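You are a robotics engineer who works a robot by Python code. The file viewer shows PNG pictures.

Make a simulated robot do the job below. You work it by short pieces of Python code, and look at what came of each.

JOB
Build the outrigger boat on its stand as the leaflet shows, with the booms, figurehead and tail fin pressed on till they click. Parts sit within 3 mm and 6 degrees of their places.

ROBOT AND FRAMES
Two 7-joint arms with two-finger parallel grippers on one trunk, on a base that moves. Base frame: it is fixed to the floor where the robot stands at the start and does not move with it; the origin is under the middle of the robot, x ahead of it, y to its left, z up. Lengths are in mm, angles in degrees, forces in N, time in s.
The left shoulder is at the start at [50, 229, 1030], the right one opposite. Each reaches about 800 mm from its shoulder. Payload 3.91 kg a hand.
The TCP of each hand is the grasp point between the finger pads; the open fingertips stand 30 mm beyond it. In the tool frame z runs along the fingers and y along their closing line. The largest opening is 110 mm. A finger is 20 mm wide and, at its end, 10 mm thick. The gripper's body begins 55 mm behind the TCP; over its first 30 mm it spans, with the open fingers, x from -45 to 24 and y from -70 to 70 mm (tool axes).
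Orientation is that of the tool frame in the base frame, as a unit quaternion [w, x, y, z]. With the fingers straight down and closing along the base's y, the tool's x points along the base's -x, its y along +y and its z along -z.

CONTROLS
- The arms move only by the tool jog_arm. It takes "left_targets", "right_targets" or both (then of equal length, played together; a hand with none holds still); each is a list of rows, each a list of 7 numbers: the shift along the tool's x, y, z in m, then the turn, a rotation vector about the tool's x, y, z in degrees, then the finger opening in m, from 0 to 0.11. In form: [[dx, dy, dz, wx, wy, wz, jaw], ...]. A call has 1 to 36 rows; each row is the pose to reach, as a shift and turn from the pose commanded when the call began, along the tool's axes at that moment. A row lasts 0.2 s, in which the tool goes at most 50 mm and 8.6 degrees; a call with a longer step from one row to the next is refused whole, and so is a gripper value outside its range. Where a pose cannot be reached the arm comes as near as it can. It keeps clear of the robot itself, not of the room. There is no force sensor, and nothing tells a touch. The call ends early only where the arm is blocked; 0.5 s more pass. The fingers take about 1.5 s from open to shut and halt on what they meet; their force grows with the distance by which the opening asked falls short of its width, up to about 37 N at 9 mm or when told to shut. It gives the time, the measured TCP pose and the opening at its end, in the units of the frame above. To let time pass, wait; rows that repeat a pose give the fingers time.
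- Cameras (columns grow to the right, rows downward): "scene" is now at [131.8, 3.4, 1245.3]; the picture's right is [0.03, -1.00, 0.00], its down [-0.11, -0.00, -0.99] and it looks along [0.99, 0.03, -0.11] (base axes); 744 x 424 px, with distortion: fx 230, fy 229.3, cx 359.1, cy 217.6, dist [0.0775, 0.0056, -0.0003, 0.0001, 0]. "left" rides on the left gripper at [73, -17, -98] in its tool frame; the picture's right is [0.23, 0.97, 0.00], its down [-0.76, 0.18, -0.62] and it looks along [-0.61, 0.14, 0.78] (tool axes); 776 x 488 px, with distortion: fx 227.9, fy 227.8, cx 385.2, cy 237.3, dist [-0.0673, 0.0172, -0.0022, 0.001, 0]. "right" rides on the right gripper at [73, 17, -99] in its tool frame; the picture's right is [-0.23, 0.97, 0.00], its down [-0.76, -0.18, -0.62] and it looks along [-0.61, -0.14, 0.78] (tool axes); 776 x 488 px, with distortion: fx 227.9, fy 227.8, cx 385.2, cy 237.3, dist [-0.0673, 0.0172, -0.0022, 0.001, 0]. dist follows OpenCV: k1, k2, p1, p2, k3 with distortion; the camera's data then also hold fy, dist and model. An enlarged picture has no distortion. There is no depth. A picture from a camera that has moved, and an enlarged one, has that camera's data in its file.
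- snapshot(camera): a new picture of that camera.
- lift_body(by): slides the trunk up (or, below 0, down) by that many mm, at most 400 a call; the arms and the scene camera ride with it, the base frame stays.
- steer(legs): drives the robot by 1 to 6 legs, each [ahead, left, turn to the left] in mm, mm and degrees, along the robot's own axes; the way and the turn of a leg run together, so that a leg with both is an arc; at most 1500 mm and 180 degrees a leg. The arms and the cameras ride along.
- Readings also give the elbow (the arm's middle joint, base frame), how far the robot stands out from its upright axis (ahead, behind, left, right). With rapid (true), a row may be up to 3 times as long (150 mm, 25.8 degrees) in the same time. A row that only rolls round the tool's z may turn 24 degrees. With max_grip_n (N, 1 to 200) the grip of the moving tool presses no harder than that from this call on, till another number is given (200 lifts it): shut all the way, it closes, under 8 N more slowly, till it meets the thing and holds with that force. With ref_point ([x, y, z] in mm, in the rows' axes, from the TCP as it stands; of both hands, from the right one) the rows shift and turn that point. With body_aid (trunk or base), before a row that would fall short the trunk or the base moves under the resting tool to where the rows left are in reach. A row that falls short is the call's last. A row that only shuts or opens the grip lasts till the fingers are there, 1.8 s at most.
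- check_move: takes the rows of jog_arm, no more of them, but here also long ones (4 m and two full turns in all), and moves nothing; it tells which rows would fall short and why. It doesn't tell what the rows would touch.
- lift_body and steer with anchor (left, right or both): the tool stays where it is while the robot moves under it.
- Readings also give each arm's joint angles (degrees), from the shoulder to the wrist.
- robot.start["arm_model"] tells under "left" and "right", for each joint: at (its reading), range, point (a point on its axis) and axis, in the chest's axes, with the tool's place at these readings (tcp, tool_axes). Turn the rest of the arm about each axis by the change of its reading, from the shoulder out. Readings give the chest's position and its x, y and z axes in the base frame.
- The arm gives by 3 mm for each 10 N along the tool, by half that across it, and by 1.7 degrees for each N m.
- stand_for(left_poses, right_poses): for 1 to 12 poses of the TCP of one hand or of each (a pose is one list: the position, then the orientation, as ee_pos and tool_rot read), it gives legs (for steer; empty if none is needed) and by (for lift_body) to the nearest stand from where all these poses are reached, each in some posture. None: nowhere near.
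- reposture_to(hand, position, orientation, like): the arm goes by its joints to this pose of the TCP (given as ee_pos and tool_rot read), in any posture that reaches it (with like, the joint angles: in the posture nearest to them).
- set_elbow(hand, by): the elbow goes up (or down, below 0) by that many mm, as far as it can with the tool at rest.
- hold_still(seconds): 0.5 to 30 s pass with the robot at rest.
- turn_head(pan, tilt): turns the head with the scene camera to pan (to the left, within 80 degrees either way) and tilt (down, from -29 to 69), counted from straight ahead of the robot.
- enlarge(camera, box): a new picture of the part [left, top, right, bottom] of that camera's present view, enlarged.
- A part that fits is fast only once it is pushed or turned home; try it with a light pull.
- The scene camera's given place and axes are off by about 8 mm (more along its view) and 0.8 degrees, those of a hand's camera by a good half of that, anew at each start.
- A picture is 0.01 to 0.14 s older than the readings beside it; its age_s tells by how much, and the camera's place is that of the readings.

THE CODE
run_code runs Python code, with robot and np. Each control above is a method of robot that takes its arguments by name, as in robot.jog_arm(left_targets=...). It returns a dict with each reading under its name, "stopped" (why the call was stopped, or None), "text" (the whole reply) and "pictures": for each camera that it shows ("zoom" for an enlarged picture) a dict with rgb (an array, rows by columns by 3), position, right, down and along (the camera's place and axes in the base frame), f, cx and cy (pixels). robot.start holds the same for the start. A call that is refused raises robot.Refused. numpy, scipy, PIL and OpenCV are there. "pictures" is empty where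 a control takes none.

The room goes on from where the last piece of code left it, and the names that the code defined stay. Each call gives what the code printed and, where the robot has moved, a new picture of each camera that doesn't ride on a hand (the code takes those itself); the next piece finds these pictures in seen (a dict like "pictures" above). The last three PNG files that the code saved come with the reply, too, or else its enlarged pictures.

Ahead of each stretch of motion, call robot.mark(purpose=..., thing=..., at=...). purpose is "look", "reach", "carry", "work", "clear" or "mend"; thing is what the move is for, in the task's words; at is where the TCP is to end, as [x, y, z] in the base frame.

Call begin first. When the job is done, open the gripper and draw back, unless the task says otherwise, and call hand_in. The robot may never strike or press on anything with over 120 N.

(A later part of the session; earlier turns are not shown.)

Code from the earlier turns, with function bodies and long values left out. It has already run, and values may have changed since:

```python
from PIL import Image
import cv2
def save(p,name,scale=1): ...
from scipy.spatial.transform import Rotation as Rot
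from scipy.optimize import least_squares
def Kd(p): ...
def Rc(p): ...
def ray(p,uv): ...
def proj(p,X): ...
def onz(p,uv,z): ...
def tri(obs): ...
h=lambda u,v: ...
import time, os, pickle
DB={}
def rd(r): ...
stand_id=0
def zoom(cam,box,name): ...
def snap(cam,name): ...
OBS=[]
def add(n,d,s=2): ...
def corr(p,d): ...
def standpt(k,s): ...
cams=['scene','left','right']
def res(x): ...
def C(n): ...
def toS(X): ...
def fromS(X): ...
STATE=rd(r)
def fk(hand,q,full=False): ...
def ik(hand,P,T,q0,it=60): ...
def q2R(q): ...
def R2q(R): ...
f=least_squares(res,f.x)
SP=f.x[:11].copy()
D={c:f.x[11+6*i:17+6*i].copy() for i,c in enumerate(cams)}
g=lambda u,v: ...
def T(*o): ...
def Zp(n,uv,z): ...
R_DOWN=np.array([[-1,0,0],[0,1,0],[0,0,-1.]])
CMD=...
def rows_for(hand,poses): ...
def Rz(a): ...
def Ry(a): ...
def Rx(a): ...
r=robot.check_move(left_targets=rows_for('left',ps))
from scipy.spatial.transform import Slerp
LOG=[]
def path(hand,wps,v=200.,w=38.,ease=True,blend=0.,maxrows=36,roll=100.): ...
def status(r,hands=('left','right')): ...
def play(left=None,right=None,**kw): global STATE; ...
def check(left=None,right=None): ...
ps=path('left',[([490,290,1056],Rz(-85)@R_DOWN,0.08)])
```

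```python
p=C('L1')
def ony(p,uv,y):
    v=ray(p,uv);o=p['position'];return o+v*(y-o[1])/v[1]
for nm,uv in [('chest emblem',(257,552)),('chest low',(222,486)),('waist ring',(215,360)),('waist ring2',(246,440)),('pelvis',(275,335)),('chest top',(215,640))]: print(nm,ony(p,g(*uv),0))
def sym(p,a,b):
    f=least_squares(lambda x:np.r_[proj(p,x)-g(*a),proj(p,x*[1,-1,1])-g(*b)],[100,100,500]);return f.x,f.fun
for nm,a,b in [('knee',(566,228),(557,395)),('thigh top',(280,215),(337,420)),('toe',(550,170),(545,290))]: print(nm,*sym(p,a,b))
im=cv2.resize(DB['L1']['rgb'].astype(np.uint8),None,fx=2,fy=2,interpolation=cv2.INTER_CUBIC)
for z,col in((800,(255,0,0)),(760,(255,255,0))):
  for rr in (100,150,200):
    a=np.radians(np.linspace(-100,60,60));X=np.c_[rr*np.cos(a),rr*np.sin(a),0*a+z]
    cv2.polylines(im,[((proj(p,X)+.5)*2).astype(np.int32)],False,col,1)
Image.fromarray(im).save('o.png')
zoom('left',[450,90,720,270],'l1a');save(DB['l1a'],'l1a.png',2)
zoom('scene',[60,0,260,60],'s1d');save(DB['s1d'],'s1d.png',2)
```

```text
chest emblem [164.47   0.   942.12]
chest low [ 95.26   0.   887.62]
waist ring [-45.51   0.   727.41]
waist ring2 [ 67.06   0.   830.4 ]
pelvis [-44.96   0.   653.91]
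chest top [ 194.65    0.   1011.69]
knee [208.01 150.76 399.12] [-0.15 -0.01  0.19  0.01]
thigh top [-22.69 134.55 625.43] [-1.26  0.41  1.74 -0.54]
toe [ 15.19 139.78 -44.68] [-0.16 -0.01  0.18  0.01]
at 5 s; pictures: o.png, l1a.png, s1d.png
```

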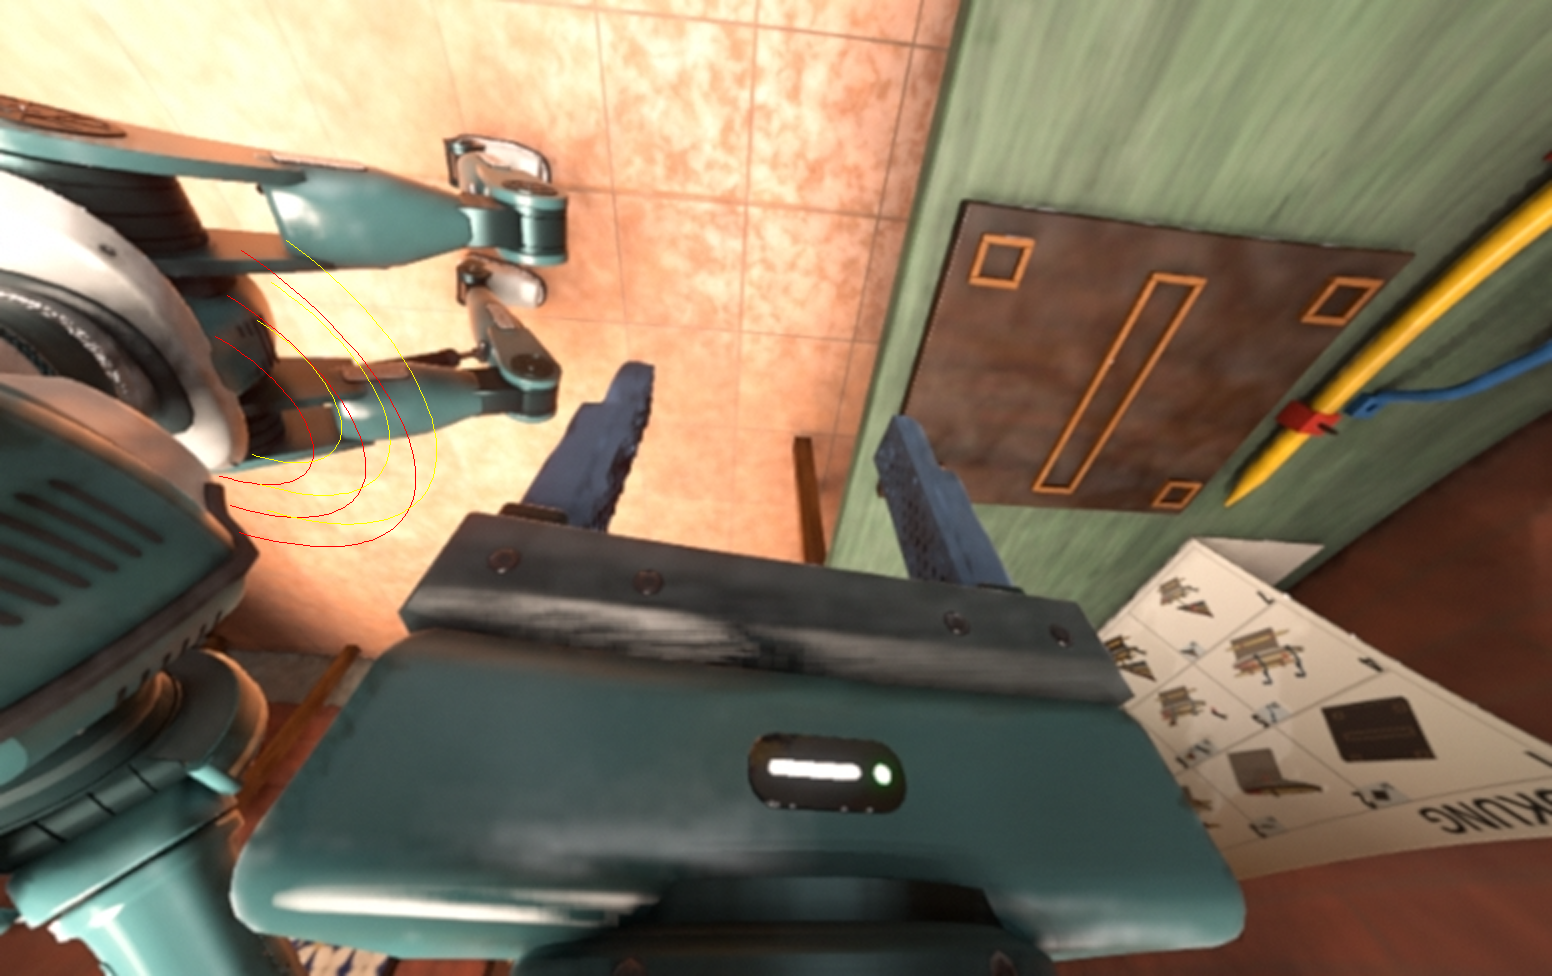

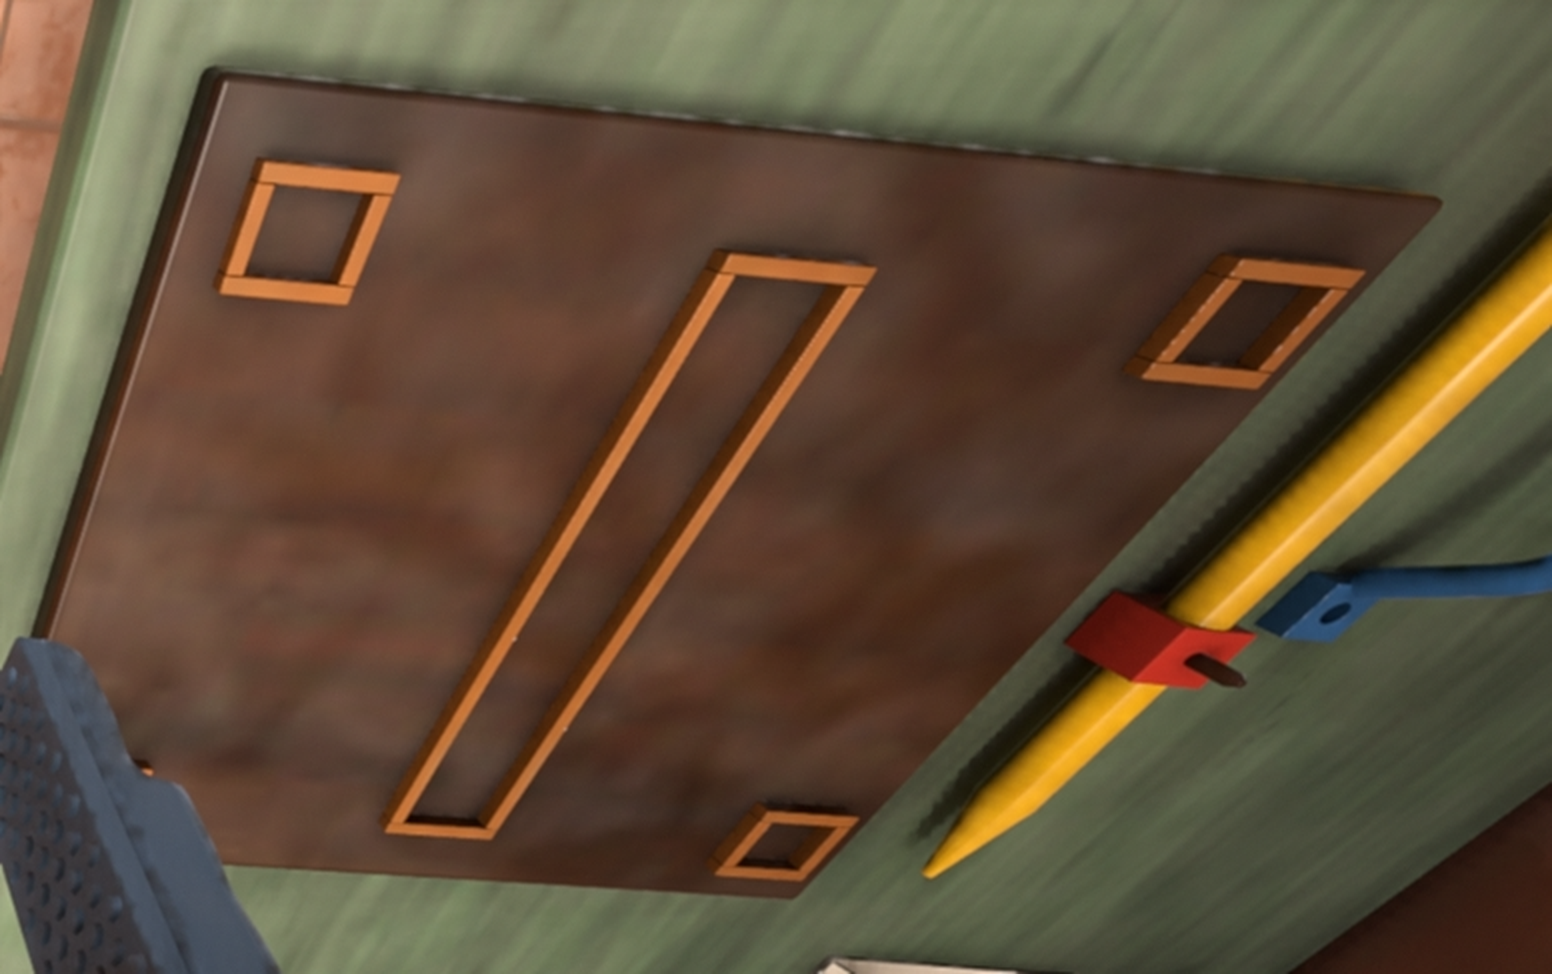

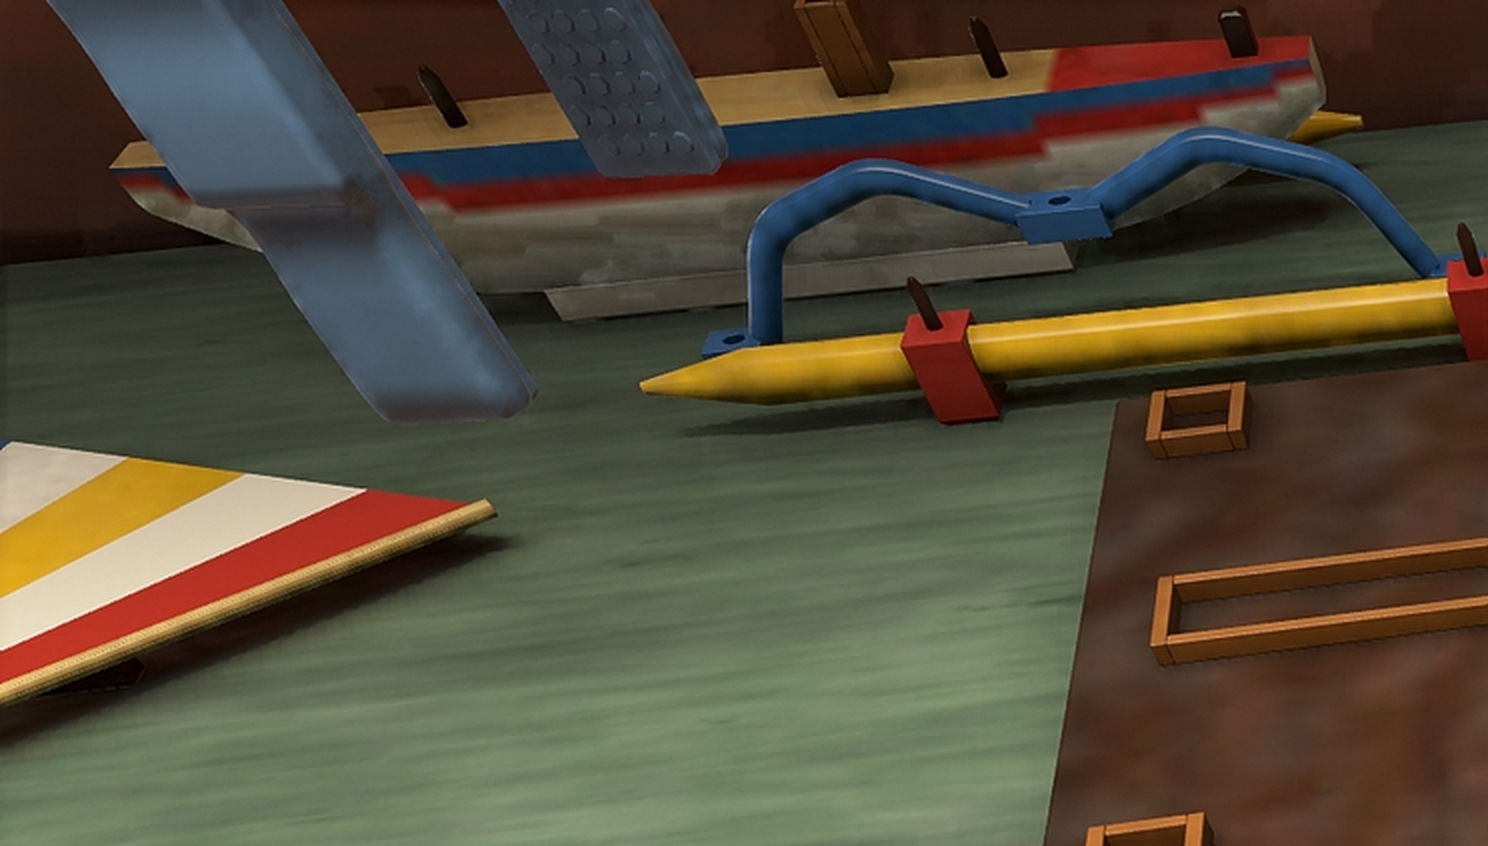

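```python
add('l1a',{'NL.nl':(262,161),'NL.fl':(401,174),'NL.fr':(347,305),'NL.nr':(221,293),'C.nl':(726,253),'C.fl':(877,267),'C.fr':(492,838),'C.nr':(389,832),'FL.nl':(1240,258),'FL.fl':(1365,271),'FL.fr':(1258,389),'FL.nr':(1142,379),'FR.nl':(767,811),'FR.fl':(859,817),'FR.fr':(805,879),'FR.nr':(717,875)})
add('s1d',{'FL.fl':(1149,392),'FL.fr':(1245,382),'FL.nr':(1241,428),'FL.nl':(1145,439),'C.nl':(1151,645),'C.fl':(1156,577)})
for n,d in {'s0b':{'f1.pegL':(600,495),'f1.tipL':(173,618),'f1.Lb':(552,664),'f1.Lt':(546,574),'b1.holeL':(331,545),'h.keel_nl':(120,509),'h.pegF':(821,200),'f1.pegR':(1344,440),'b1.holeR':(1322,468)},
 'r0b':{'f1.pegL':(706,410),'f1.tipL':(1088,238),'f1.Lb':(617,279),'f1.Lt':(706,336),'b1.holeL':(902,360),'h.keel_nl':(1130,377),'h.pegF':(593,763),'h.pegA':(1436,594),'b1.holeC':(458,569),'h.sock_b_nl':(768,659)},
 's1b':{'f1.pegL':(866,292),'f1.tipL':(580,410),'f1.Lb':(902,447),'f1.Lt':(860,366),'b1.holeL':(679,358),'h.keel_nl':(497,339),'h.pegA':(344,66),'h.sock_b_nl':(790,98),'f1.pegR':(1459,234)},
 's1d':{'b1.holeC':(1060,201),'h.pegF':(973,17)},
 'l1a':{'f1.pegR':(1246,684),'b1.holeR':(1334,614),'f1.tipR':(928,877)},'s1a':{'f1.tipR':(1018,38)}}.items(): add(n,d)
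def skey(n):
    p=DB[n]; return (p['cam'],)+tuple(np.round(np.r_[p['position'],p['along']],4))
def isstand(k): return k.split('.')[0] in('NL','NR','FL','FR','C')
BA={'S':np.r_[SP[:10]],**{('m',c):D[c].copy() for c in cams}}
def standpt2(k,s):
    return standpt(k,np.r_[s,0])
def campose(n,V):
    p=DB[n]; R=p.get('_R'); 
    if R is None: R=p['_R']=Rc(p)
    o=np.array(p['position'],float)
    d=V[('m',p['cam'])]+V.get(('s',skey(n)),np.zeros(6))
    o=o+R@d[:3]; R=R@Rot.from_rotvec(np.radians(d[3:])).as_matrix()
    if p['stand']>0:
        b=V.get(('b',p['stand']),np.zeros(3)); c=np.r_[p['state']['robot x, y, heading'][:2],0]; Q=Rz(b[2])
        o=Q@(o-c)+c+[b[0],b[1],0]; R=Q@R
    return o,R
def C(n,V=None):
    o,R=campose(n,V or BA); q=dict(DB[n]); q['position']=o; q['right'],q['down'],q['along']=R.T; return q
def pproj(n,o,R,X):
    p=DB[n]
    if 'dist' in p:
        q=dict(p);q['position']=o;q['right'],q['down'],q['along']=R.T;return proj(q,X)
    c=(X-o)@R; return c[:,:2]/c[:,2:]*p['f']+[p['cx'],p['cy']]
SIG={'scene':(0.6,0.1),'left':(0.7,0.15),'right':(0.7,0.15)}
def bundle(verbose=True):
    global SP
    from collections import defaultdict
    from scipy.sparse import lil_matrix
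    cnt=defaultdict(set)
    for n,k,uv in OBS: cnt[k].add(skey(n))
    ob=[o for o in OBS if isstand(o[1]) or len(cnt[o[1]])>1]
    byn=defaultdict(list)
    for n,k,uv in ob: byn[n].append((k,uv))
    keys=['S']+[('m',c) for c in cams]
    for n in byn:
        for k,v in ((('s',skey(n)),np.zeros(6)),(('b',DB[n]['stand']),np.zeros(3))):
            if k==('b',0): continue
            if k not in keys: keys.append(k); BA.setdefault(k,v)
    for k in sorted({o[1] for o in ob if not isstand(o[1])}):
        keys.append(k)
        if k not in BA: BA[k]=tri([(C(n),uv) for n,kk,uv in ob if kk==k])[0]
    off={};i=0
    for k in keys: off[k]=slice(i,i+len(BA[k]));i+=len(BA[k])
    x0=np.concatenate([BA[k] for k in keys])
    pri=[]
    for k in keys:
        if k[0]=='m' and isinstance(k,tuple): sg=1 if k[1]=='scene' else .55; pri.append((k,np.array([6,6,9,.6,.6,.6])*sg))
        elif isinstance(k,tuple) and k[0]=='s': a,b=SIG[k[1][0]]; pri.append((k,np.array([a,a,a,b,b,b])))
        elif isinstance(k,tuple) and k[0]=='b': pri.append((k,np.array([2,2,.2])))
    def blk(n,V):
        o,R=campose(n,V); X=np.array([standpt2(k,V['S']) if isstand(k) else V[k] for k,_ in byn[n]])
        return ((pproj(n,o,R,X)-np.array([uv for _,uv in byn[n]]))/0.6).ravel()
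    x=x0.copy(); N=len(x)
    for it in range(8):
        V={k:x[off[k]] for k in keys}; H=np.zeros((N,N)); G=np.zeros(N); allr={}
        for n in byn:
            r0=blk(n,V); allr[n]=r0
            ks=['S',('m',DB[n]['cam']),('s',skey(n))]+([('b',DB[n]['stand'])] if DB[n]['stand'] else [])+[k for k,_ in byn[n] if not isstand(k)]
            idx=np.concatenate([np.arange(N)[off[k]] for k in ks]); J=np.zeros((len(r0),len(idx)))
            for j,ii in enumerate(idx):
                x[ii]+=1e-4; J[:,j]=(blk(n,V)-r0)/1e-4; x[ii]-=1e-4
            w=1/np.maximum(1,np.abs(r0)/2)
            H[np.ix_(idx,idx)]+=J.T@(J*w[:,None]); G[idx]+=J.T@(r0*w)
        for k,s in pri:
            ii=np.arange(N)[off[k]]; H[ii,ii]+=1/s**2; G[ii]+=x[ii]/s**2
        dx=-np.linalg.solve(H+1e-9*np.eye(N),G); x+=dx
        if np.abs(dx).max()<2e-2: break
    sd=np.sqrt(np.diag(np.linalg.inv(H+1e-9*np.eye(N))))
    for k in keys: BA[k]=x[off[k]].copy()
    SP=np.r_[BA['S'],0]
    rr=np.concatenate(list(allr.values()))*.6
    print('rms px',round(np.sqrt(np.mean(rr**2)),2),'stand',BA['S'],'+-',sd[off['S']])
    if verbose:
        for c in cams: print(c,BA[('m',c)],'+-',sd[off[('m',c)]])
        for k in keys:
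            if isinstance(k,tuple) and k[0]=='b': print(k,BA[k])
    for n in byn:
        e=np.linalg.norm(allr[n].reshape(-1,2),axis=1)*.6
        for (k,_),ee in zip(byn[n],e):
            if ee>1.8: print('  bad',n,k,round(ee,1))
def pts(prefix):
    for k in sorted(k for k in BA if isinstance(k,str) and k.startswith(prefix) and k!='S'): print(k,toS(BA[k]))
bundle(); pts('')
# reach test
def toolR(x_t,z_t):
    z=np.array(z_t,float);z/=np.linalg.norm(z);x=np.array(x_t,float);x-=z*(x@z);x/=np.linalg.norm(x);return np.array([x,np.cross(z,x),z]).T
def reach(hand,stand,P,Rs,q0,zc=1030):
    Q=Rz(stand[2]); return ik(hand,Q.T@(np.array(P,float)-[stand[0],stand[1],zc]),Q.T@Rs,q0,150)
q0=STATE['left_joint angles']
for st in [(-405,130,-35),(-400,100,-35),(-400,110,-40)]:
  print(st)
  for nm,P,Rs in [('hull',[351,272,868],toolR([0,1,0],[0,0,-1])),('hull up',[351,272,960],toolR([0,1,0],[0,0,-1])),('hull place',[0,0,880],toolR([0,1,0],[0,0,-1])),('f2',[407,257,836],toolR([0,1,0],[.25,0,-1])),('f near',[-140,0,850],toolR([0,1,0],[0,0,-1])),('boom1',[281,151,870],toolR([0,1,0],[0,0,-1])),('boom1 pl a',[0,100,900],toolR([1,0,0],[0,0,-1])),('boom1 pl b',[0,100,900],toolR([-1,0,0],[0,0,-1]))]:
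    q,e,ea=reach('left',st,P,Rs,q0); print('  ',nm,q.round(),round(e,1),round(ea,1))
```

```text
rms px 0.49 stand [804.12 277.8  822.95  13.19 139.3   99.52  37.06  33.    43.19 210.17] +- [1.96 1.4  1.93 0.13 0.54 0.34 0.18 0.14 0.34 0.73]
scene [ -3.23  -2.6  -12.83   0.01  -0.42   0.  ] +- [1.73 1.2  0.99 0.08 0.11 0.09]
left [ -1.     1.56 -11.48  -0.02   0.15   0.13] +- [1.07 1.33 1.27 0.13 0.16 0.14]
right [ 0.39  1.83  4.38  0.05 -0.45 -0.09] +- [1.71 1.61 1.85 0.16 0.16 0.17]
b1.holeC [278.75 148.96 842.64]
b1.holeL [278.07 288.33 809.57]
b1.holeR [272.22   9.96 811.67]
f1.Lb [206.33 206.8  801.91]
f1.Lt [205.61 206.67 827.87]
f1.pegL [217.11 195.92 844.39]
f1.pegR [215.86  -3.13 843.94]
f1.tipL [219.56 305.79 818.46]
f1.tipR [ 211.6  -112.66  819.32]
h.keel_nl [335.25 368.27 801.32]
h.pegA [347.12 367.05 880.14]
h.pegF [345.38 167.7  880.71]
h.sock_b_nl [344.58 228.96 860.77]
(-405, 130, -35)
   hull [ 100.   53. -107.   42.  100.  -89.  -68.] 0.0 0.0
   hull up [ 109.   48. -105.   33.   98. -100.  -71.] 0.1 0.0
   hull place [ 110.   37. -106.  112.  103.  -81.   17.] 0.0 0.0
   f2 [  94.   48. -105.   34.   96.  -72.  -69.] 0.0 0.0
   f near [ 110.   23. -106.  128.  100.  -73.   46.] 0.0 0.0
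   boom1 [ 103.   52. -107.   66.  100.  -87.  -42.] 0.1 0.0
   boom1 pl a [108.  58. -98. 128. 102. -90. -76.] 0.0 0.0
   boom1 pl b [ 121.   56. -113.  128.  106.  -83.  102.] 0.0 0.0
(-400, 100, -35)
   hull [ 101.   58. -107.   45.  100.  -89.  -69.] 0.0 0.0
   hull up [ 110.   53. -106.   37.   97. -100.  -72.] 0.1 0.0
   hull place [ 111.   43. -106.  118.  103.  -82.   18.] 0.0 0.0
   f2 [  95.   53. -106.   39.   96.  -72.  -69.] 0.0 0.0
   f near [ 111.   27. -106.  134.   99.  -73.   49.] 0.0 0.0
   boom1 [ 104.   57. -107.   71.   99.  -88.  -43.] 0.0 0.0
   boom1 pl a [109.  64. -98. 132. 103. -91. -77.] 0.0 0.0
   boom1 pl b [ 123.   62. -113.  132.  105.  -85.  101.] 0.0 0.0
(-400, 110, -40)
   hull [ 105.   67. -109.   52.   98.  -89.  -66.] 0.1 0.0
   hull up [ 114.   63. -107.   45.   94. -101.  -68.] 0.0 0.0
   hull place [ 111.   48. -107.  121.  102.  -82.   20.] 0.0 0.0
   f2 [  98.   63. -109.   47.   95.  -71.  -66.] 0.0 0.0
   f near [ 111.   30. -107.  136.   99.  -73.   52.] 0.0 0.0
   boom1 [ 106.   65. -108.   76.   98.  -88.  -40.] 0.0 0.0
   boom1 pl a [111.  70. -99. 135. 103. -93. -75.] 0.0 0.0
   boom1 pl b [ 124.   68. -113.  135.  105.  -88.  104.] 0.1 0.0
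at 5 s; pictures: none, as the robot has not moved
```

```python
BASE=np.array([0,0,0.])   # best estimate of base pose, in the readings' frame
def leg_to(st):
    tgt=fromS([st[0],st[1],0])[:2]; th=st[2]+SP[3]-BASE[2]
    d=Rz(-BASE[2])[:2,:2]@(tgt-BASE[:2]); t=np.radians(th)
    k=(t/2)/np.sin(t/2) if abs(t)>1e-6 else 1
    d=k*Rz(-th/2)[:2,:2]@d
    return [float(d[0]),float(d[1]),float(th)]
def after_steer(r):
    global BASE,STATE,stand_id
    nb=np.array(r['robot x, y, heading'],float); Q=Rz(nb[2]-BASE[2])
    for hd in CMD:
        CMD[hd][0]=Q@(CMD[hd][0]-[BASE[0],BASE[1],0])+[nb[0],nb[1],0]; CMD[hd][1]=Q@CMD[hd][1]
    BASE=nb; STATE=rd(r); stand_id+=1; LOG.append((STATE,{k:tuple(v) for k,v in CMD.items()}))
    print(status(r)); print('base in S',toS([nb[0],nb[1],0]),nb[2]-SP[3])
leg=leg_to((-400,120,-35)); print(leg)
tcp_end=fromS(np.r_[(Rz(-35)@[490,290,0])[:2]+[-400,120],1056])
robot.mark(purpose='reach',thing='hull',at=[float(x) for x in tcp_end])
r=robot.steer(legs=[leg]); print(r['text']); after_steer(r)
r=robot.turn_head(pan=35,tilt=37); STATE=rd(r)
save(snap('scene','S2'),'S2.png',2);save(snap('left','L2'),'L2.png',1.5);save(snap('right','R2'),'R2.png',1.5)
```

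```text
[324.87539334276477, 373.3648079212488, -21.8067433016663]
clock: 8.5
left_ee_pos: [945.8, 379.2, 1056.5]
left_tool_rot: [-0.001, 0.805, 0.594, 0.0]
left_opening: 80.7
left_joint angles: [120.9, 45.8, -97.9, 79.4, 108.8, -108.1, -50.0]
left_elbow: [775.2, 605.1, 1146.2]
right_ee_pos: [744.7, -17.7, 1148.0]
right_tool_rot: [0.0, 0.193, 0.981, 0.0]
right_opening: 110.1
right_joint angles: [127.1, 27.5, -90.0, 73.1, -61.6, 115.0, -127.9]
right_elbow: [501.6, -136.9, 1202.5]
trunk travel left (down, up): [-251.0, 252.0]
robot x, y, heading: [380.2, 298.0, -22.3]
stands out: [550.0, 295.0, 502.0, 417.0]
chest position: [380.7, 296.5, 1031.4]
chest axes: [[0.9261, -0.3773, -0.0001], [0.3773, 0.9261, 0.0002], [0.0, -0.0002, 1.0]]
head pan, tilt: [-0.1, 58.0]
t=8.5 stopped=None
 left: S=[ 161.09   66.39 1056.5 ] err(S)=[ 1.88 -1.65  0.5 ] rot=[0.09 0.07 0.15] open=80.7 q=[120.9, 45.8, -97.9, 79.4, 108.8, -108.1, -50.0] elbow=[  46.55  325.26 1146.2 ]
 right: S=[-125.29 -274.14 1148.  ] err(S)=[ 1.6  -0.74  0.5 ] rot=[0.   0.   0.04] open=110.1 q=[127.1, 27.5, -90.0, 73.1, -61.6, 115.0, -127.9] elbow=[-389.18 -334.71 1202.5 ]
 chest=[380.7, 296.5, 1031.4] base=[380.2, 298.0, -22.3]
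base in S [-408.12  116.42    0.  ] -35.493256698333695
at 10 s; pictures: scene, S2.png, L2.png, R2.png
```

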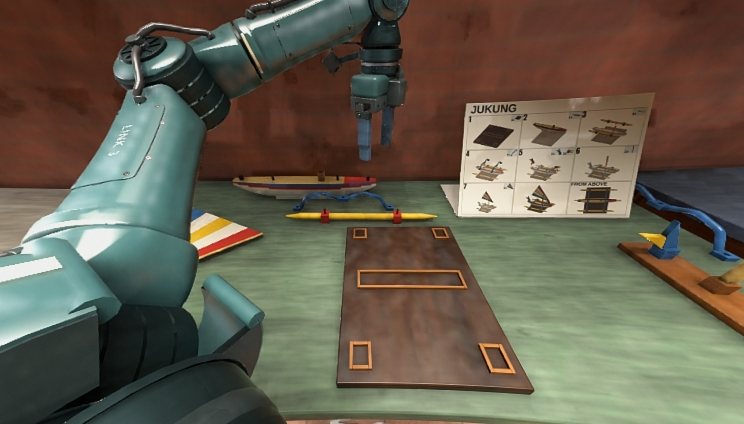

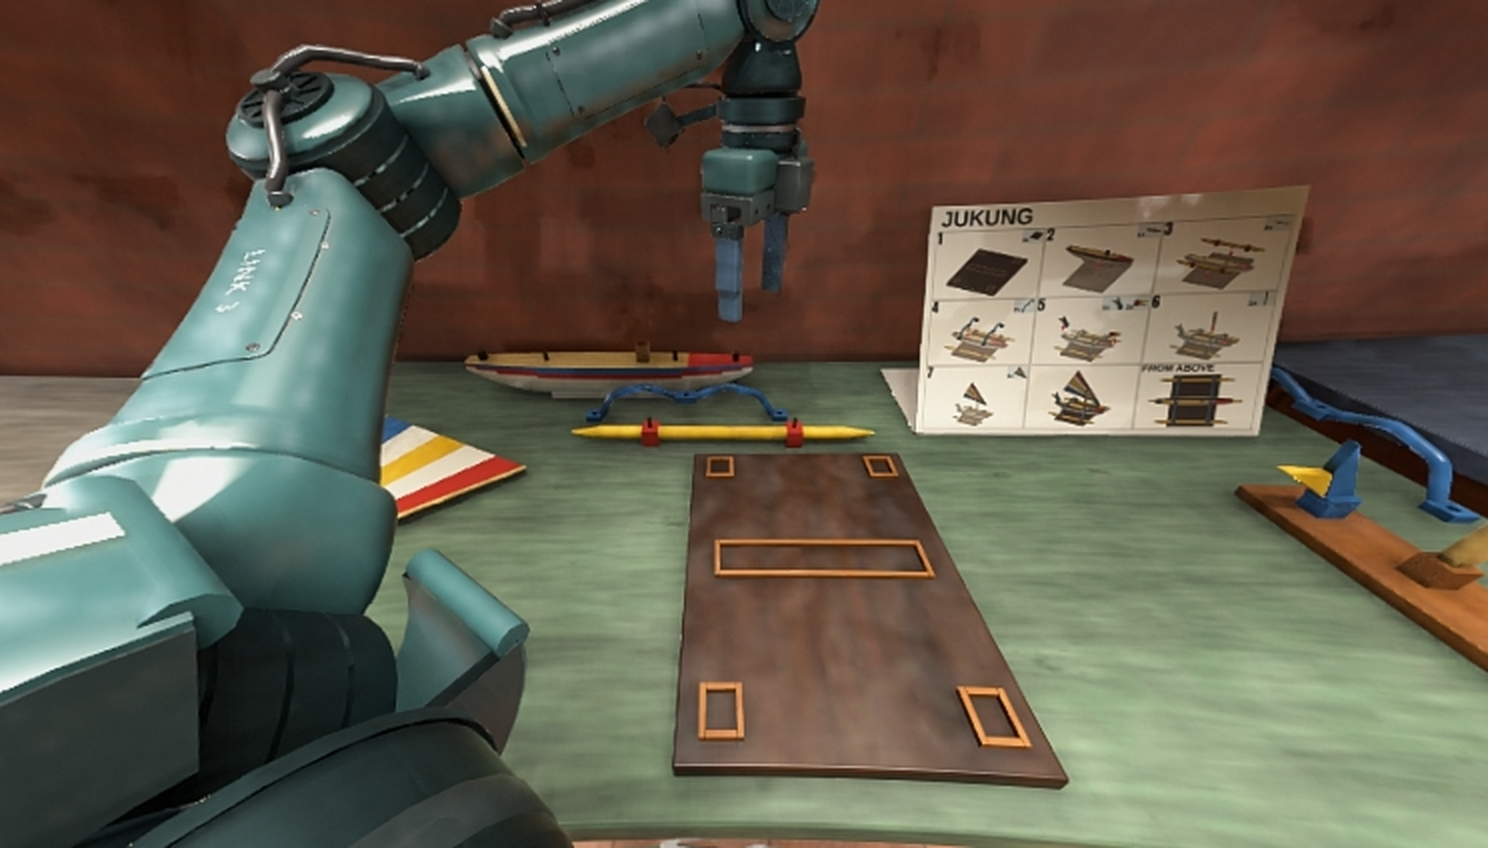

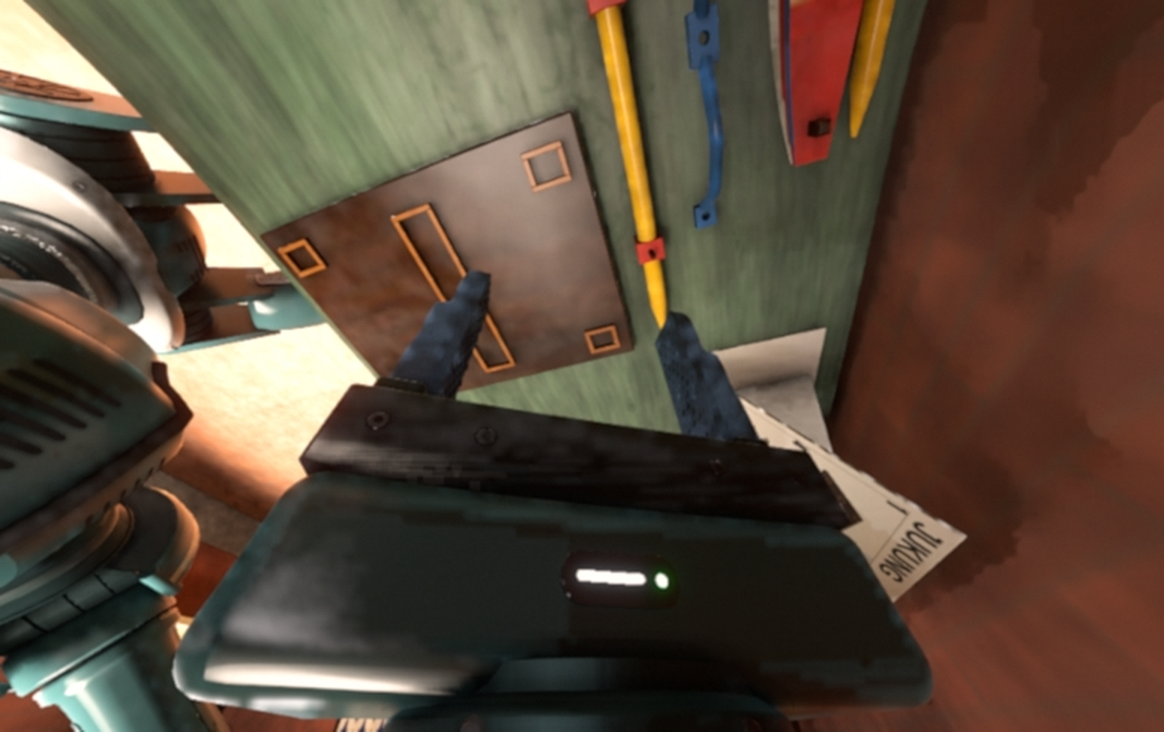

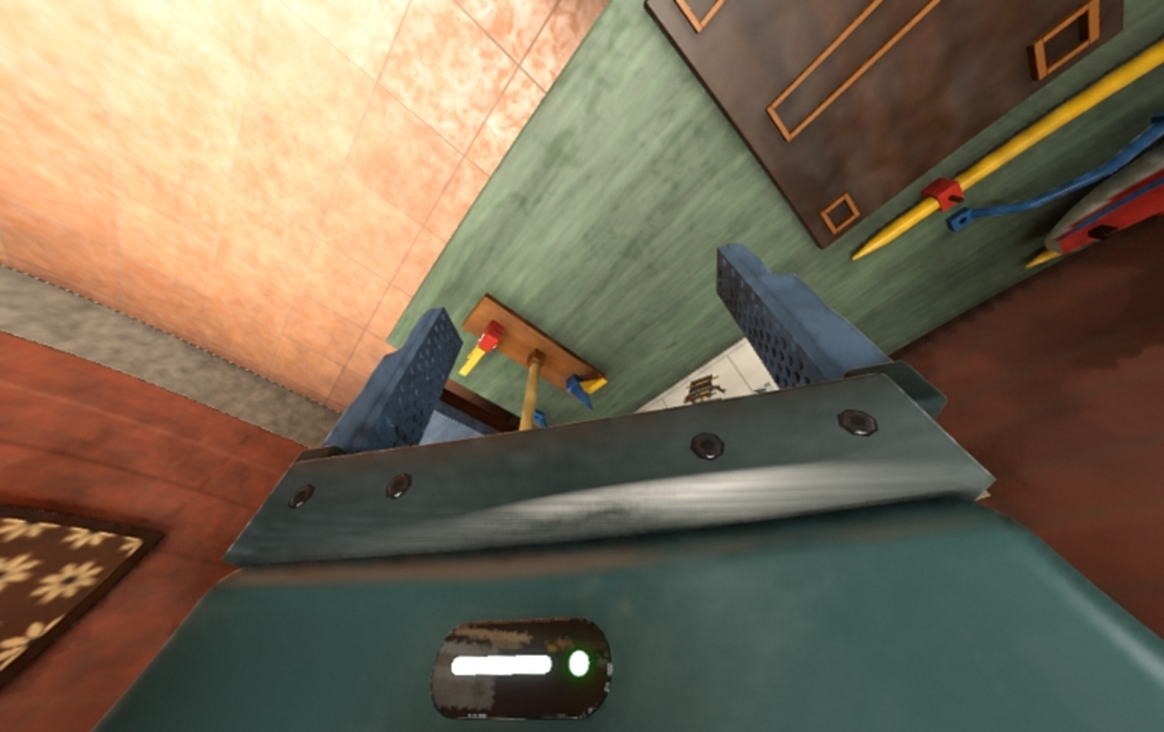

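```python
from scipy.ndimage import map_coordinates, gaussian_filter
def zat(cam,name,X,pad=8,minw=None):
    """enlarge round 3D points given in the stand frame"""
    ref=LAST[cam]; uv=proj(C(ref),fromS(np.array(X,float).reshape(-1,3)))
    H,W=DB[ref]['rgb'].shape[:2]; lo=uv.min(0)-pad; hi=uv.max(0)+pad; c=(lo+hi)/2
    w=min(W,max(hi[0]-lo[0],(hi[1]-lo[1])*W/H,minw or W/6.5)); hh=w*H/W
    c=np.clip(c,[w/2,hh/2],[W-w/2,H-hh/2])
    return zoom(cam,[c[0]-w/2,c[1]-hh/2,c[0]+w/2,c[1]+hh/2],name)
LAST={'scene':'S2','left':'L2','right':'R2'}
def look(cam,name):
    p=snap(cam,name); LAST[cam]=name; return p
BA['S']=np.r_[BA['S'][:10],5.0]
def standpt2(k,s): return standpt(k,np.r_[s[:10],0])
def standedge(k,s):
    # k=(pocket, wall in 'nflr', 'o'/'i') -> two end points, outward normal
    x,y,z,yaw,a,b,pw,pl,cw,cl,wt=s; P,w,io=k
    u,v,du,dv=(0,0,cw/2,cl/2) if P=='C' else ((a if P[0]=='F' else -a),(b if P[1]=='L' else -b),pw/2,pl/2)
    t=wt if io=='i' else 0; m=wt+1.5 if io=='i' else 2
    if w in'nf':
        sg=1 if w=='f' else -1; A=[[u+sg*(du-t),v-dv+m,0],[u+sg*(du-t),v+dv-m,0]]; nr=[sg,0,0]
    else:
        sg=1 if w=='l' else -1; A=[[u-du+m,v+sg*(dv-t),0],[u+du-m,v+sg*(dv-t),0]]; nr=[0,sg,0]
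    Q=Rz(yaw); return np.array(A)@Q.T+[x,y,z], Q@np.array(nr)*(1 if io=='o' else -1)
EDG={}
def edges(n,rng_mm=3.0):
    p=C(n); im=np.asarray(DB[n]['rgb'],float); H,W=im.shape[:2]
    F=gaussian_filter(im[...,0]*1.0-im[...,2]*0.6,0.6); out=[]
    for P in('NL','NR','FL','FR','C'):
      for w in'nflr':
        for io in'oi':
            A,nr=standedge((P,w,io),BA['S']); vv=p['position']-A.mean(0)
            if nr@vv/np.linalg.norm(vv)>-0.01 or ((A-p['position'])@p['along']).min()<30: continue
            L=np.linalg.norm(A[1]-A[0]); t=np.linspace(0,1,int(max(10,L/2)))[:,None]; X=A[0]*(1-t)+A[1]*t
            uv=proj(p,X); d=uv[-1]-uv[0]; d/=np.linalg.norm(d); nn=np.array([-d[1],d[0]])
            o=(proj(p,X+nr)-uv)@nn
            if o.mean()<0: nn=-nn
            sc=abs(o.mean()); R=max(4,rng_mm*p['f']/((A.mean(0)-p['position'])@p['along'])); ss=np.arange(-R,R+.01,.25); good=[]
            for q in uv:
                S=q+ss[:,None]*nn
                if S.min()<3 or S[:,0].max()>W-4 or S[:,1].max()>H-4: continue
                f0=map_coordinates(F,[S[:,1],S[:,0]],order=3,prefilter=False); gr=-np.gradient(f0,.25); i=gr.argmax()
                if i<3 or i>len(ss)-4 or gr[i]<7: continue
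                ii=slice(max(0,i-6),i+7); wg=np.clip(gr[ii]-gr[i]*.4,0,None); s=(ss[ii]*wg).sum()/wg.sum()
                e=q+s*nn; qi=np.clip((e-nn*min(2.2*sc,4)).round().astype(int),0,[W-1,H-1]); c=im[qi[1],qi[0]]
                if not(c[0]>90 and 1.15*c[1]<c[0]<2.3*c[1] and c[1]>1.08*c[2]): continue
                good.append(np.r_[e,s,(q-uv[0])@d])
            if len(good)<6: continue
            G=np.array(good); ok=np.abs(G[:,2]-np.median(G[:,2]))<2.5
            for _ in range(3):
                if ok.sum()<5: break
                co=np.polyfit(G[ok,3],G[ok,2],1); ok=np.abs(np.polyval(co,G[:,3])-G[:,2])<0.6
            if ok.sum()<6: continue
            ta=np.percentile(G[ok,3],[12,88]); out.append(((P,w,io),np.array([uv[0]+d*x+nn*np.polyval(co,x) for x in ta])))
    EDG[n]=out; return len(out)
def bundle(verbose=True,its=8):
    global SP
    from collections import defaultdict
    cnt=defaultdict(set)
    for n,k,uv in OBS: cnt[k].add(skey(n))
    ob=[o for o in OBS if isstand(o[1]) or len(cnt[o[1]])>1]
    byn=defaultdict(list)
    for n,k,uv in ob: byn[n].append((k,uv))
    for n in EDG:
        if EDG[n]: byn[n]
    keys=['S']+[('m',c) for c in cams]
    for n in byn:
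        for k,v in ((('s',skey(n)),np.zeros(6)),(('b',DB[n]['stand']),np.zeros(3))):
            if k==('b',0): continue
            if k not in keys: keys.append(k); BA.setdefault(k,v)
    for k in sorted({o[1] for o in ob if not isstand(o[1])}):
        keys.append(k)
        if k not in BA: BA[k]=tri([(C(n),uv) for n,kk,uv in ob if kk==k])[0]
    off={};i=0
    for k in keys: off[k]=slice(i,i+len(BA[k]));i+=len(BA[k])
    x=np.concatenate([BA[k] for k in keys]); pri=[]
    for k in keys:
        if k[0]=='m' and isinstance(k,tuple): sg=1 if k[1]=='scene' else .6; pri.append((k,np.array([5,5,12,.6,.6,.6])*sg))
        elif isinstance(k,tuple) and k[0]=='s': a,b=SIG[k[1][0]]; pri.append((k,np.array([a,a,a,b,b,b])))
        elif isinstance(k,tuple) and k[0]=='b': pri.append((k,np.array(BSIG)))
    def blk(n,V):
        o,R=campose(n,V); r=[np.zeros(0)]
        if byn[n]:
            X=np.array([standpt2(k,V['S']) if isstand(k) else V[k] for k,_ in byn[n]])
            r.append(((pproj(n,o,R,X)-np.array([uv for _,uv in byn[n]]))/0.7).ravel())
        if EDG.get(n):
            U=pproj(n,o,R,np.vstack([standedge(k,V['S'])[0] for k,_ in EDG[n]])).reshape(-1,2,2)
            d=U[:,1]-U[:,0]; d/=np.linalg.norm(d,axis=1)[:,None]; E=np.array([e for _,e in EDG[n]])-U[:,:1]
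            r.append(((E[...,0]*d[:,1:]-E[...,1]*d[:,:1])/0.4).ravel())
        return np.concatenate(r)
    N=len(x)
    for it in range(its):
        V={k:x[off[k]] for k in keys}; H=np.zeros((N,N)); G=np.zeros(N); allr={}
        for n in byn:
            r0=blk(n,V); allr[n]=r0
            ks=['S',('m',DB[n]['cam']),('s',skey(n))]+([('b',DB[n]['stand'])] if DB[n]['stand'] else [])+[k for k,_ in byn[n] if not isstand(k)]
            idx=np.concatenate([np.arange(N)[off[k]] for k in ks]); J=np.zeros((len(r0),len(idx)))
            for j,ii in enumerate(idx):
                x[ii]+=1e-4; J[:,j]=(blk(n,V)-r0)/1e-4; x[ii]-=1e-4
            w=1/np.maximum(1,np.abs(r0)/1.5) if it<2 else 1/(1+(r0/2.5)**2)
            H[np.ix_(idx,idx)]+=J.T@(J*w[:,None]); G[idx]+=J.T@(r0*w)
        for k,s in pri:
            ii=np.arange(N)[off[k]]; H[ii,ii]+=1/s**2; G[ii]+=x[ii]/s**2
        dx=-np.linalg.solve(H+1e-9*np.eye(N),G); x+=dx
        if np.abs(dx).max()<3e-2 and it>1: break
    sd=np.sqrt(np.diag(np.linalg.inv(H+1e-9*np.eye(N))))
    for k in keys: BA[k]=x[off[k]].copy()
    SP=np.r_[BA['S'][:10],0]
    rr=np.concatenate(list(allr.values()))
    print('med res',round(np.median(np.abs(rr)),2),'stand',BA['S'],'+-',sd[off['S']][:6])
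    if verbose:
        for c in cams: print(c,BA[('m',c)],'+-',sd[off[('m',c)]])
        for k in keys:
            if isinstance(k,tuple) and k[0]=='b': print(k,BA[k])
            if isinstance(k,tuple) and k[0]=='s' and verbose>1: print(k[1][:4],BA[k])
    for n in byn:
        m=2*len(byn[n]); e=np.linalg.norm(allr[n][:m].reshape(-1,2),axis=1)*.7
        bad=[(k,round(ee,1)) for (k,_),ee in zip(byn[n],e) if ee>2]
        e=np.abs(allr[n][m:].reshape(-1,2)).max(1)*.4 if len(allr[n])>m else []
        nb=int(np.sum(np.array(e)>1.5))
        if bad or nb>1: print('  bad',n,bad,f'{nb}/{len(e)} edges')
BSIG=[2,2,.2]
def draw(n,lines=(),marks=(),scale=2,name=None,stand=False):
    p=C(n); im=cv2.resize(np.asarray(DB[n]['rgb']).astype(np.uint8),None,fx=scale,fy=scale,interpolation=cv2.INTER_CUBIC)
    def px(X): return ((proj(p,X)+.5)*scale-.5)
    if stand:
        for P in('NL','NR','FL','FR','C'):
            cv2.polylines(im,[(px(np.array([standpt2(P+'.'+c,BA['S']) for c in('nl','nr','fr','fl')]))*16).astype(np.int32)],True,(0,255,255),1,cv2.LINE_AA,4)
    for L in lines: cv2.polylines(im,[(px(fromS(L))*16).astype(np.int32)],False,(0,255,0),1,cv2.LINE_AA,4)
    for M in marks: cv2.drawMarker(im,tuple(int(round(a)) for a in px(fromS(M))),(255,0,255),cv2.MARKER_CROSS,12,1)
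    Image.fromarray(im).save(name or n+'_o.png')
zat('scene','s2a',[[-160,-120,822],[-160,120,822],[-110,0,822]]);zat('scene','s2b',[[-25,-110,822],[-25,110,822],[160,120,822],[160,-120,822]])
zat('left','l2a',[[-160,120,822],[0,110,822],[0,-110,822]]);zat('left','l2b',[[160,120,822],[160,-120,822],[0,110,822]])
zat('right','r2a',[[160,120,822],[160,-120,822],[0,-110,822]]);zat('right','r2b',[[-160,-120,822],[0,-110,822]])
print([(n,edges(n,4)) for n in['s2a','s2b','l2a','l2b','r2a','r2b','s0a','l0a','r0a','s1a','l1a']])
t=time.time();bundle(2);print(time.time()-t)
draw('s2b',stand=True);draw('l2b',stand=True,scale=1.5);draw('r2a',stand=True,scale=1.5)
```

```text
[('s2a', 8), ('s2b', 11), ('l2a', 8), ('l2b', 11), ('r2a', 11), ('r2b', 5), ('s0a', 10), ('l0a', 8), ('r0a', 13), ('s1a', 18), ('l1a', 16)]
med res 0.26 stand [805.86 278.56 822.31  13.2  139.86  99.76  37.16  33.15  43.21 210.67   4.85] +- [1.31 1.16 1.41 0.11 0.31 0.22]
scene [ -2.76  -2.6  -12.71   0.02  -0.46   0.03] +- [1.07 0.99 0.85 0.06 0.09 0.08]
left [ -1.01  -0.36 -10.83  -0.17   0.28   0.18] +- [0.9  1.04 1.07 0.1  0.12 0.12]
right [-0.01  1.6   5.54  0.01 -0.39 -0.05] +- [1.11 1.16 1.3  0.11 0.12 0.13]
('scene', np.float64(131.8), np.float64(3.4), np.float64(1245.3)) [-0.27 -0.11 -0.18 -0.01 -0.02 -0.01]
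('left', np.float64(365.7), np.float64(226.2), np.float64(1152.9)) [-0.14  0.24 -0.3  -0.03 -0.02  0.03]
('right', np.float64(383.4), np.float64(-136.3), np.float64(1246.1)) [-0.   -0.17  0.   -0.01 -0.08 -0.01]
('scene', np.float64(103.8), np.float64(-0.1), np.float64(1159.3)) [ 0.07 -0.2   0.14 -0.   -0.   -0.02]
('left', np.float64(467.1), np.float64(361.4), np.float64(1155.7)) [ 0.34 -0.14  0.29 -0.06  0.03 -0.03]
('scene', np.float64(103.6), np.float64(-0.1), np.float64(1160.7)) [ 0.08  0.23  0.05  0.01  0.01 -0.  ]
('scene', np.float64(501.1), np.float64(306.5), np.float64(1192.1)) [ 0.08  0.05 -0.04  0.01  0.    0.04]
('b', 1) [-1.   -0.69  0.08]
('left', np.float64(951.0), np.float64(453.6), np.float64(1154.6)) [-0.26 -0.12 -0.09  0.06  0.03  0.03]
('right', np.float64(684.4), np.float64(26.3), np.float64(1245.7)) [-0.    0.26  0.05  0.02  0.01  0.01]
  bad s0a [('NL.nl', np.float64(2.0))] 0/10 edges
  bad l1a [('C.nl', np.float64(2.3))] 0/16 edges
1.9236690998077393
at 10 s; pictures: s2b_o.png, l2b_o.png, r2a_o.png
```

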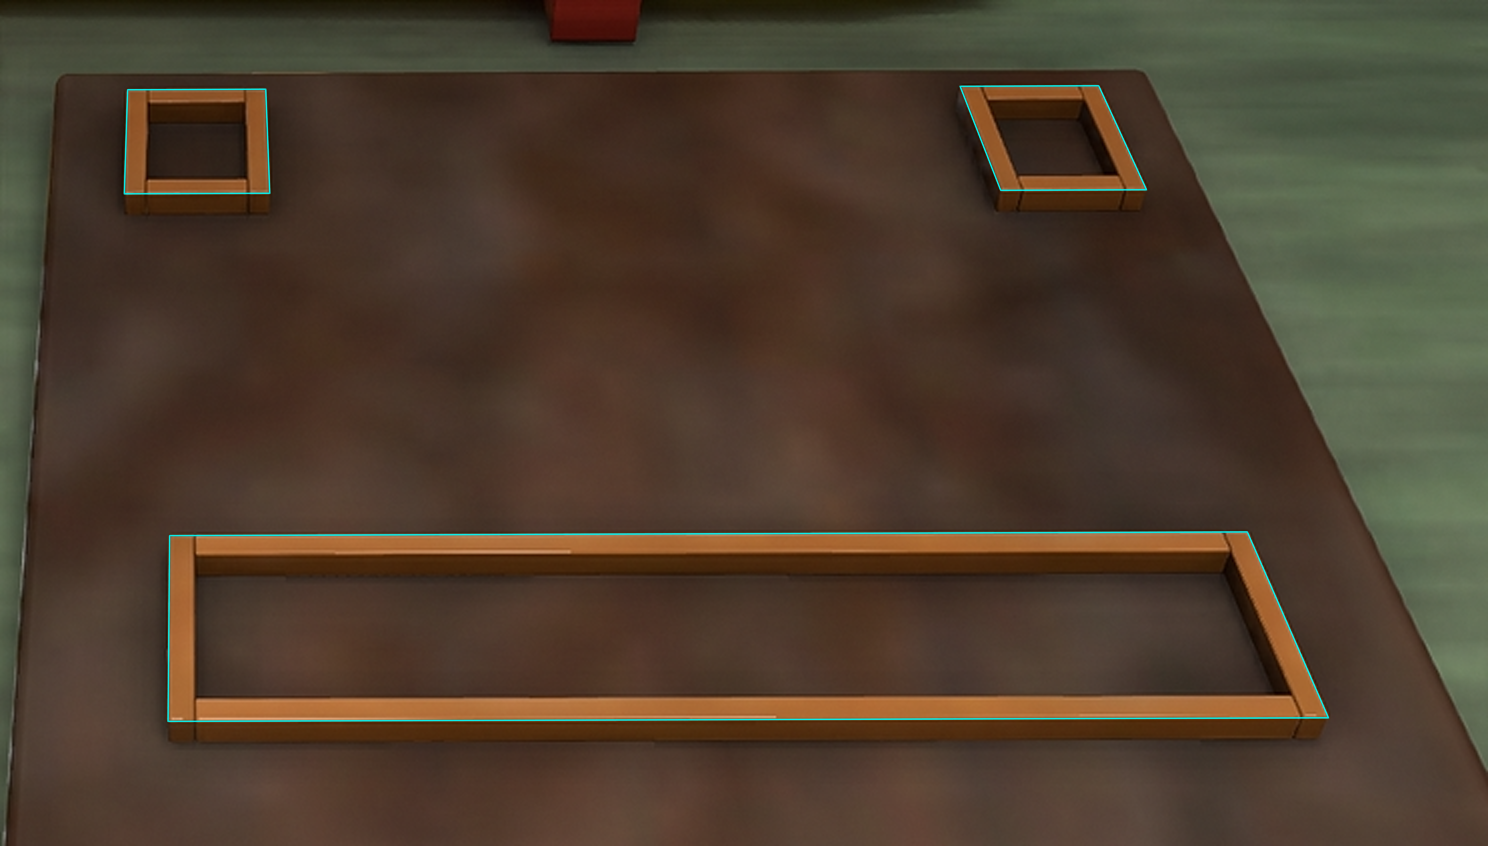

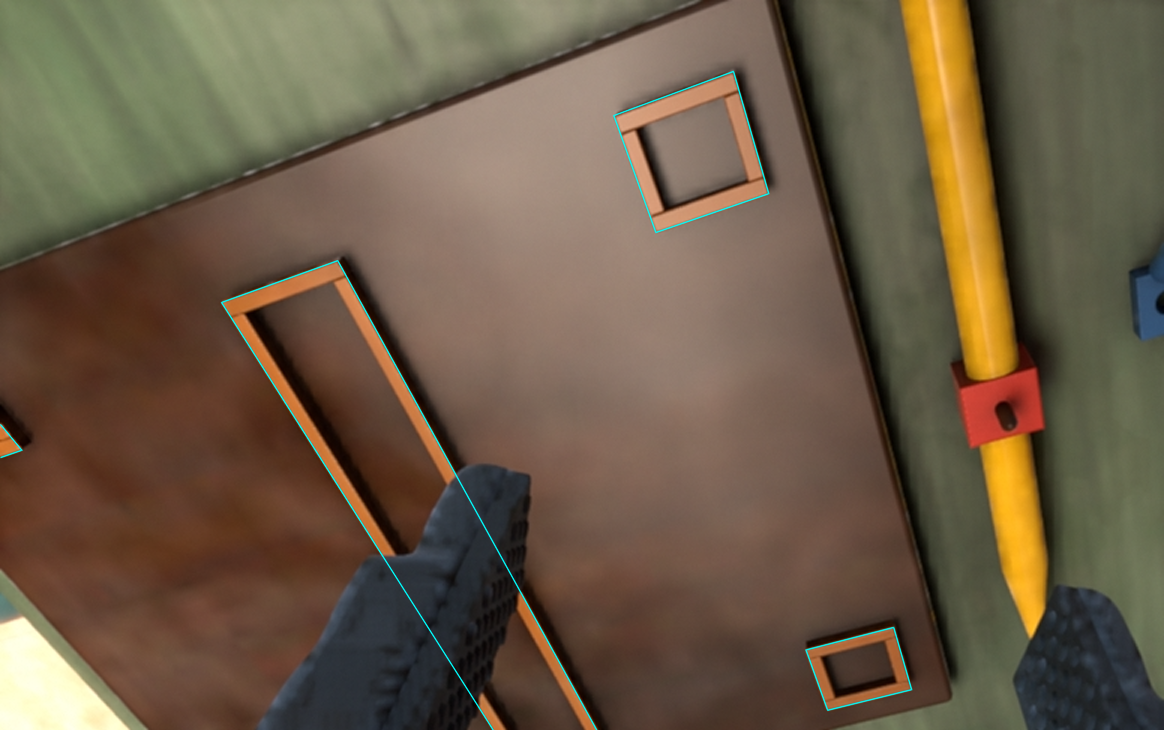

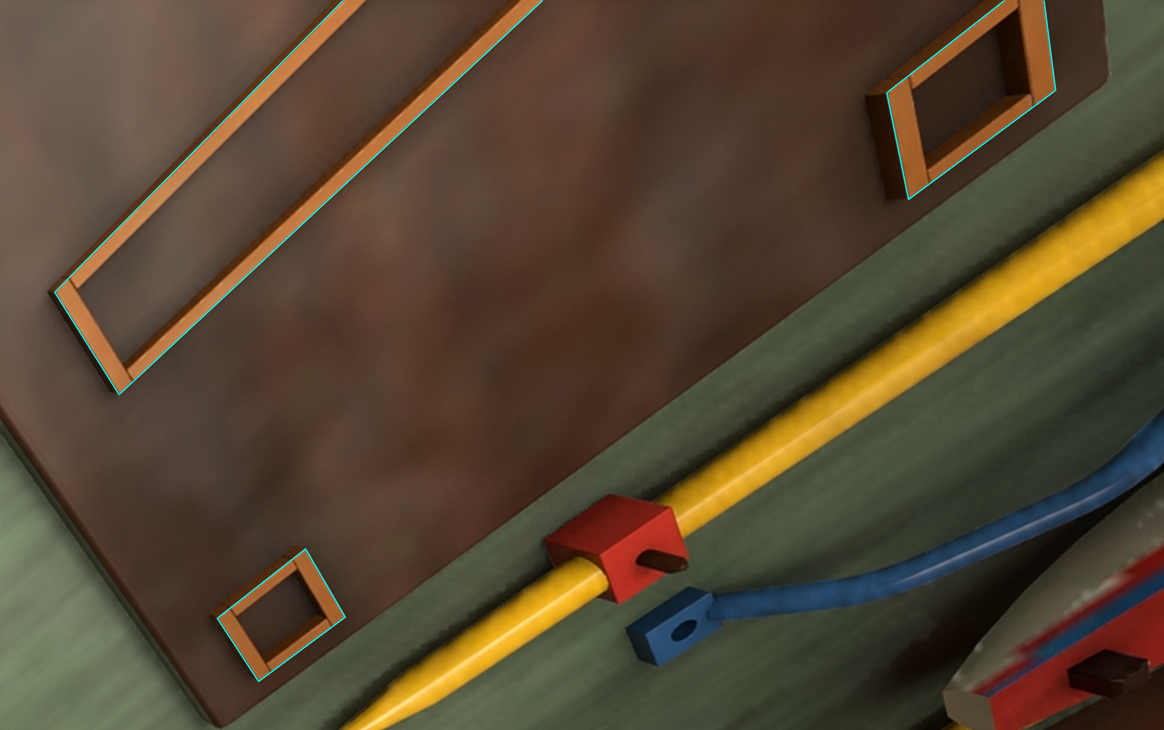

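```python
a=zoom('scene',[505,176,575,216],'lf1');b=zoom('scene',[565,176,635,216],'lf2');c=zoom('scene',[460,146,535,188],'lf3');d=zoom('scene',[515,146,590,188],'lf4')
hh=min(x['rgb'].shape[0] for x in(a,b,c,d))
im=np.vstack([np.hstack([a['rgb'][:hh],b['rgb'][:hh]]),np.hstack([c['rgb'][:hh],d['rgb'][:hh]])]).astype(float)
Image.fromarray(np.clip(255*(im/255)**0.7,0,255).astype(np.uint8)).save('leaf.png')
zoom('scene',[228,150,352,220],'s2c');zoom('scene',[300,160,424,230],'s2d')
save(DB['s2c'],'s2c.png',2);save(DB['s2d'],'s2d.png',2)
```

```text
at 10 s; pictures: leaf.png, s2c.png, s2d.png
```

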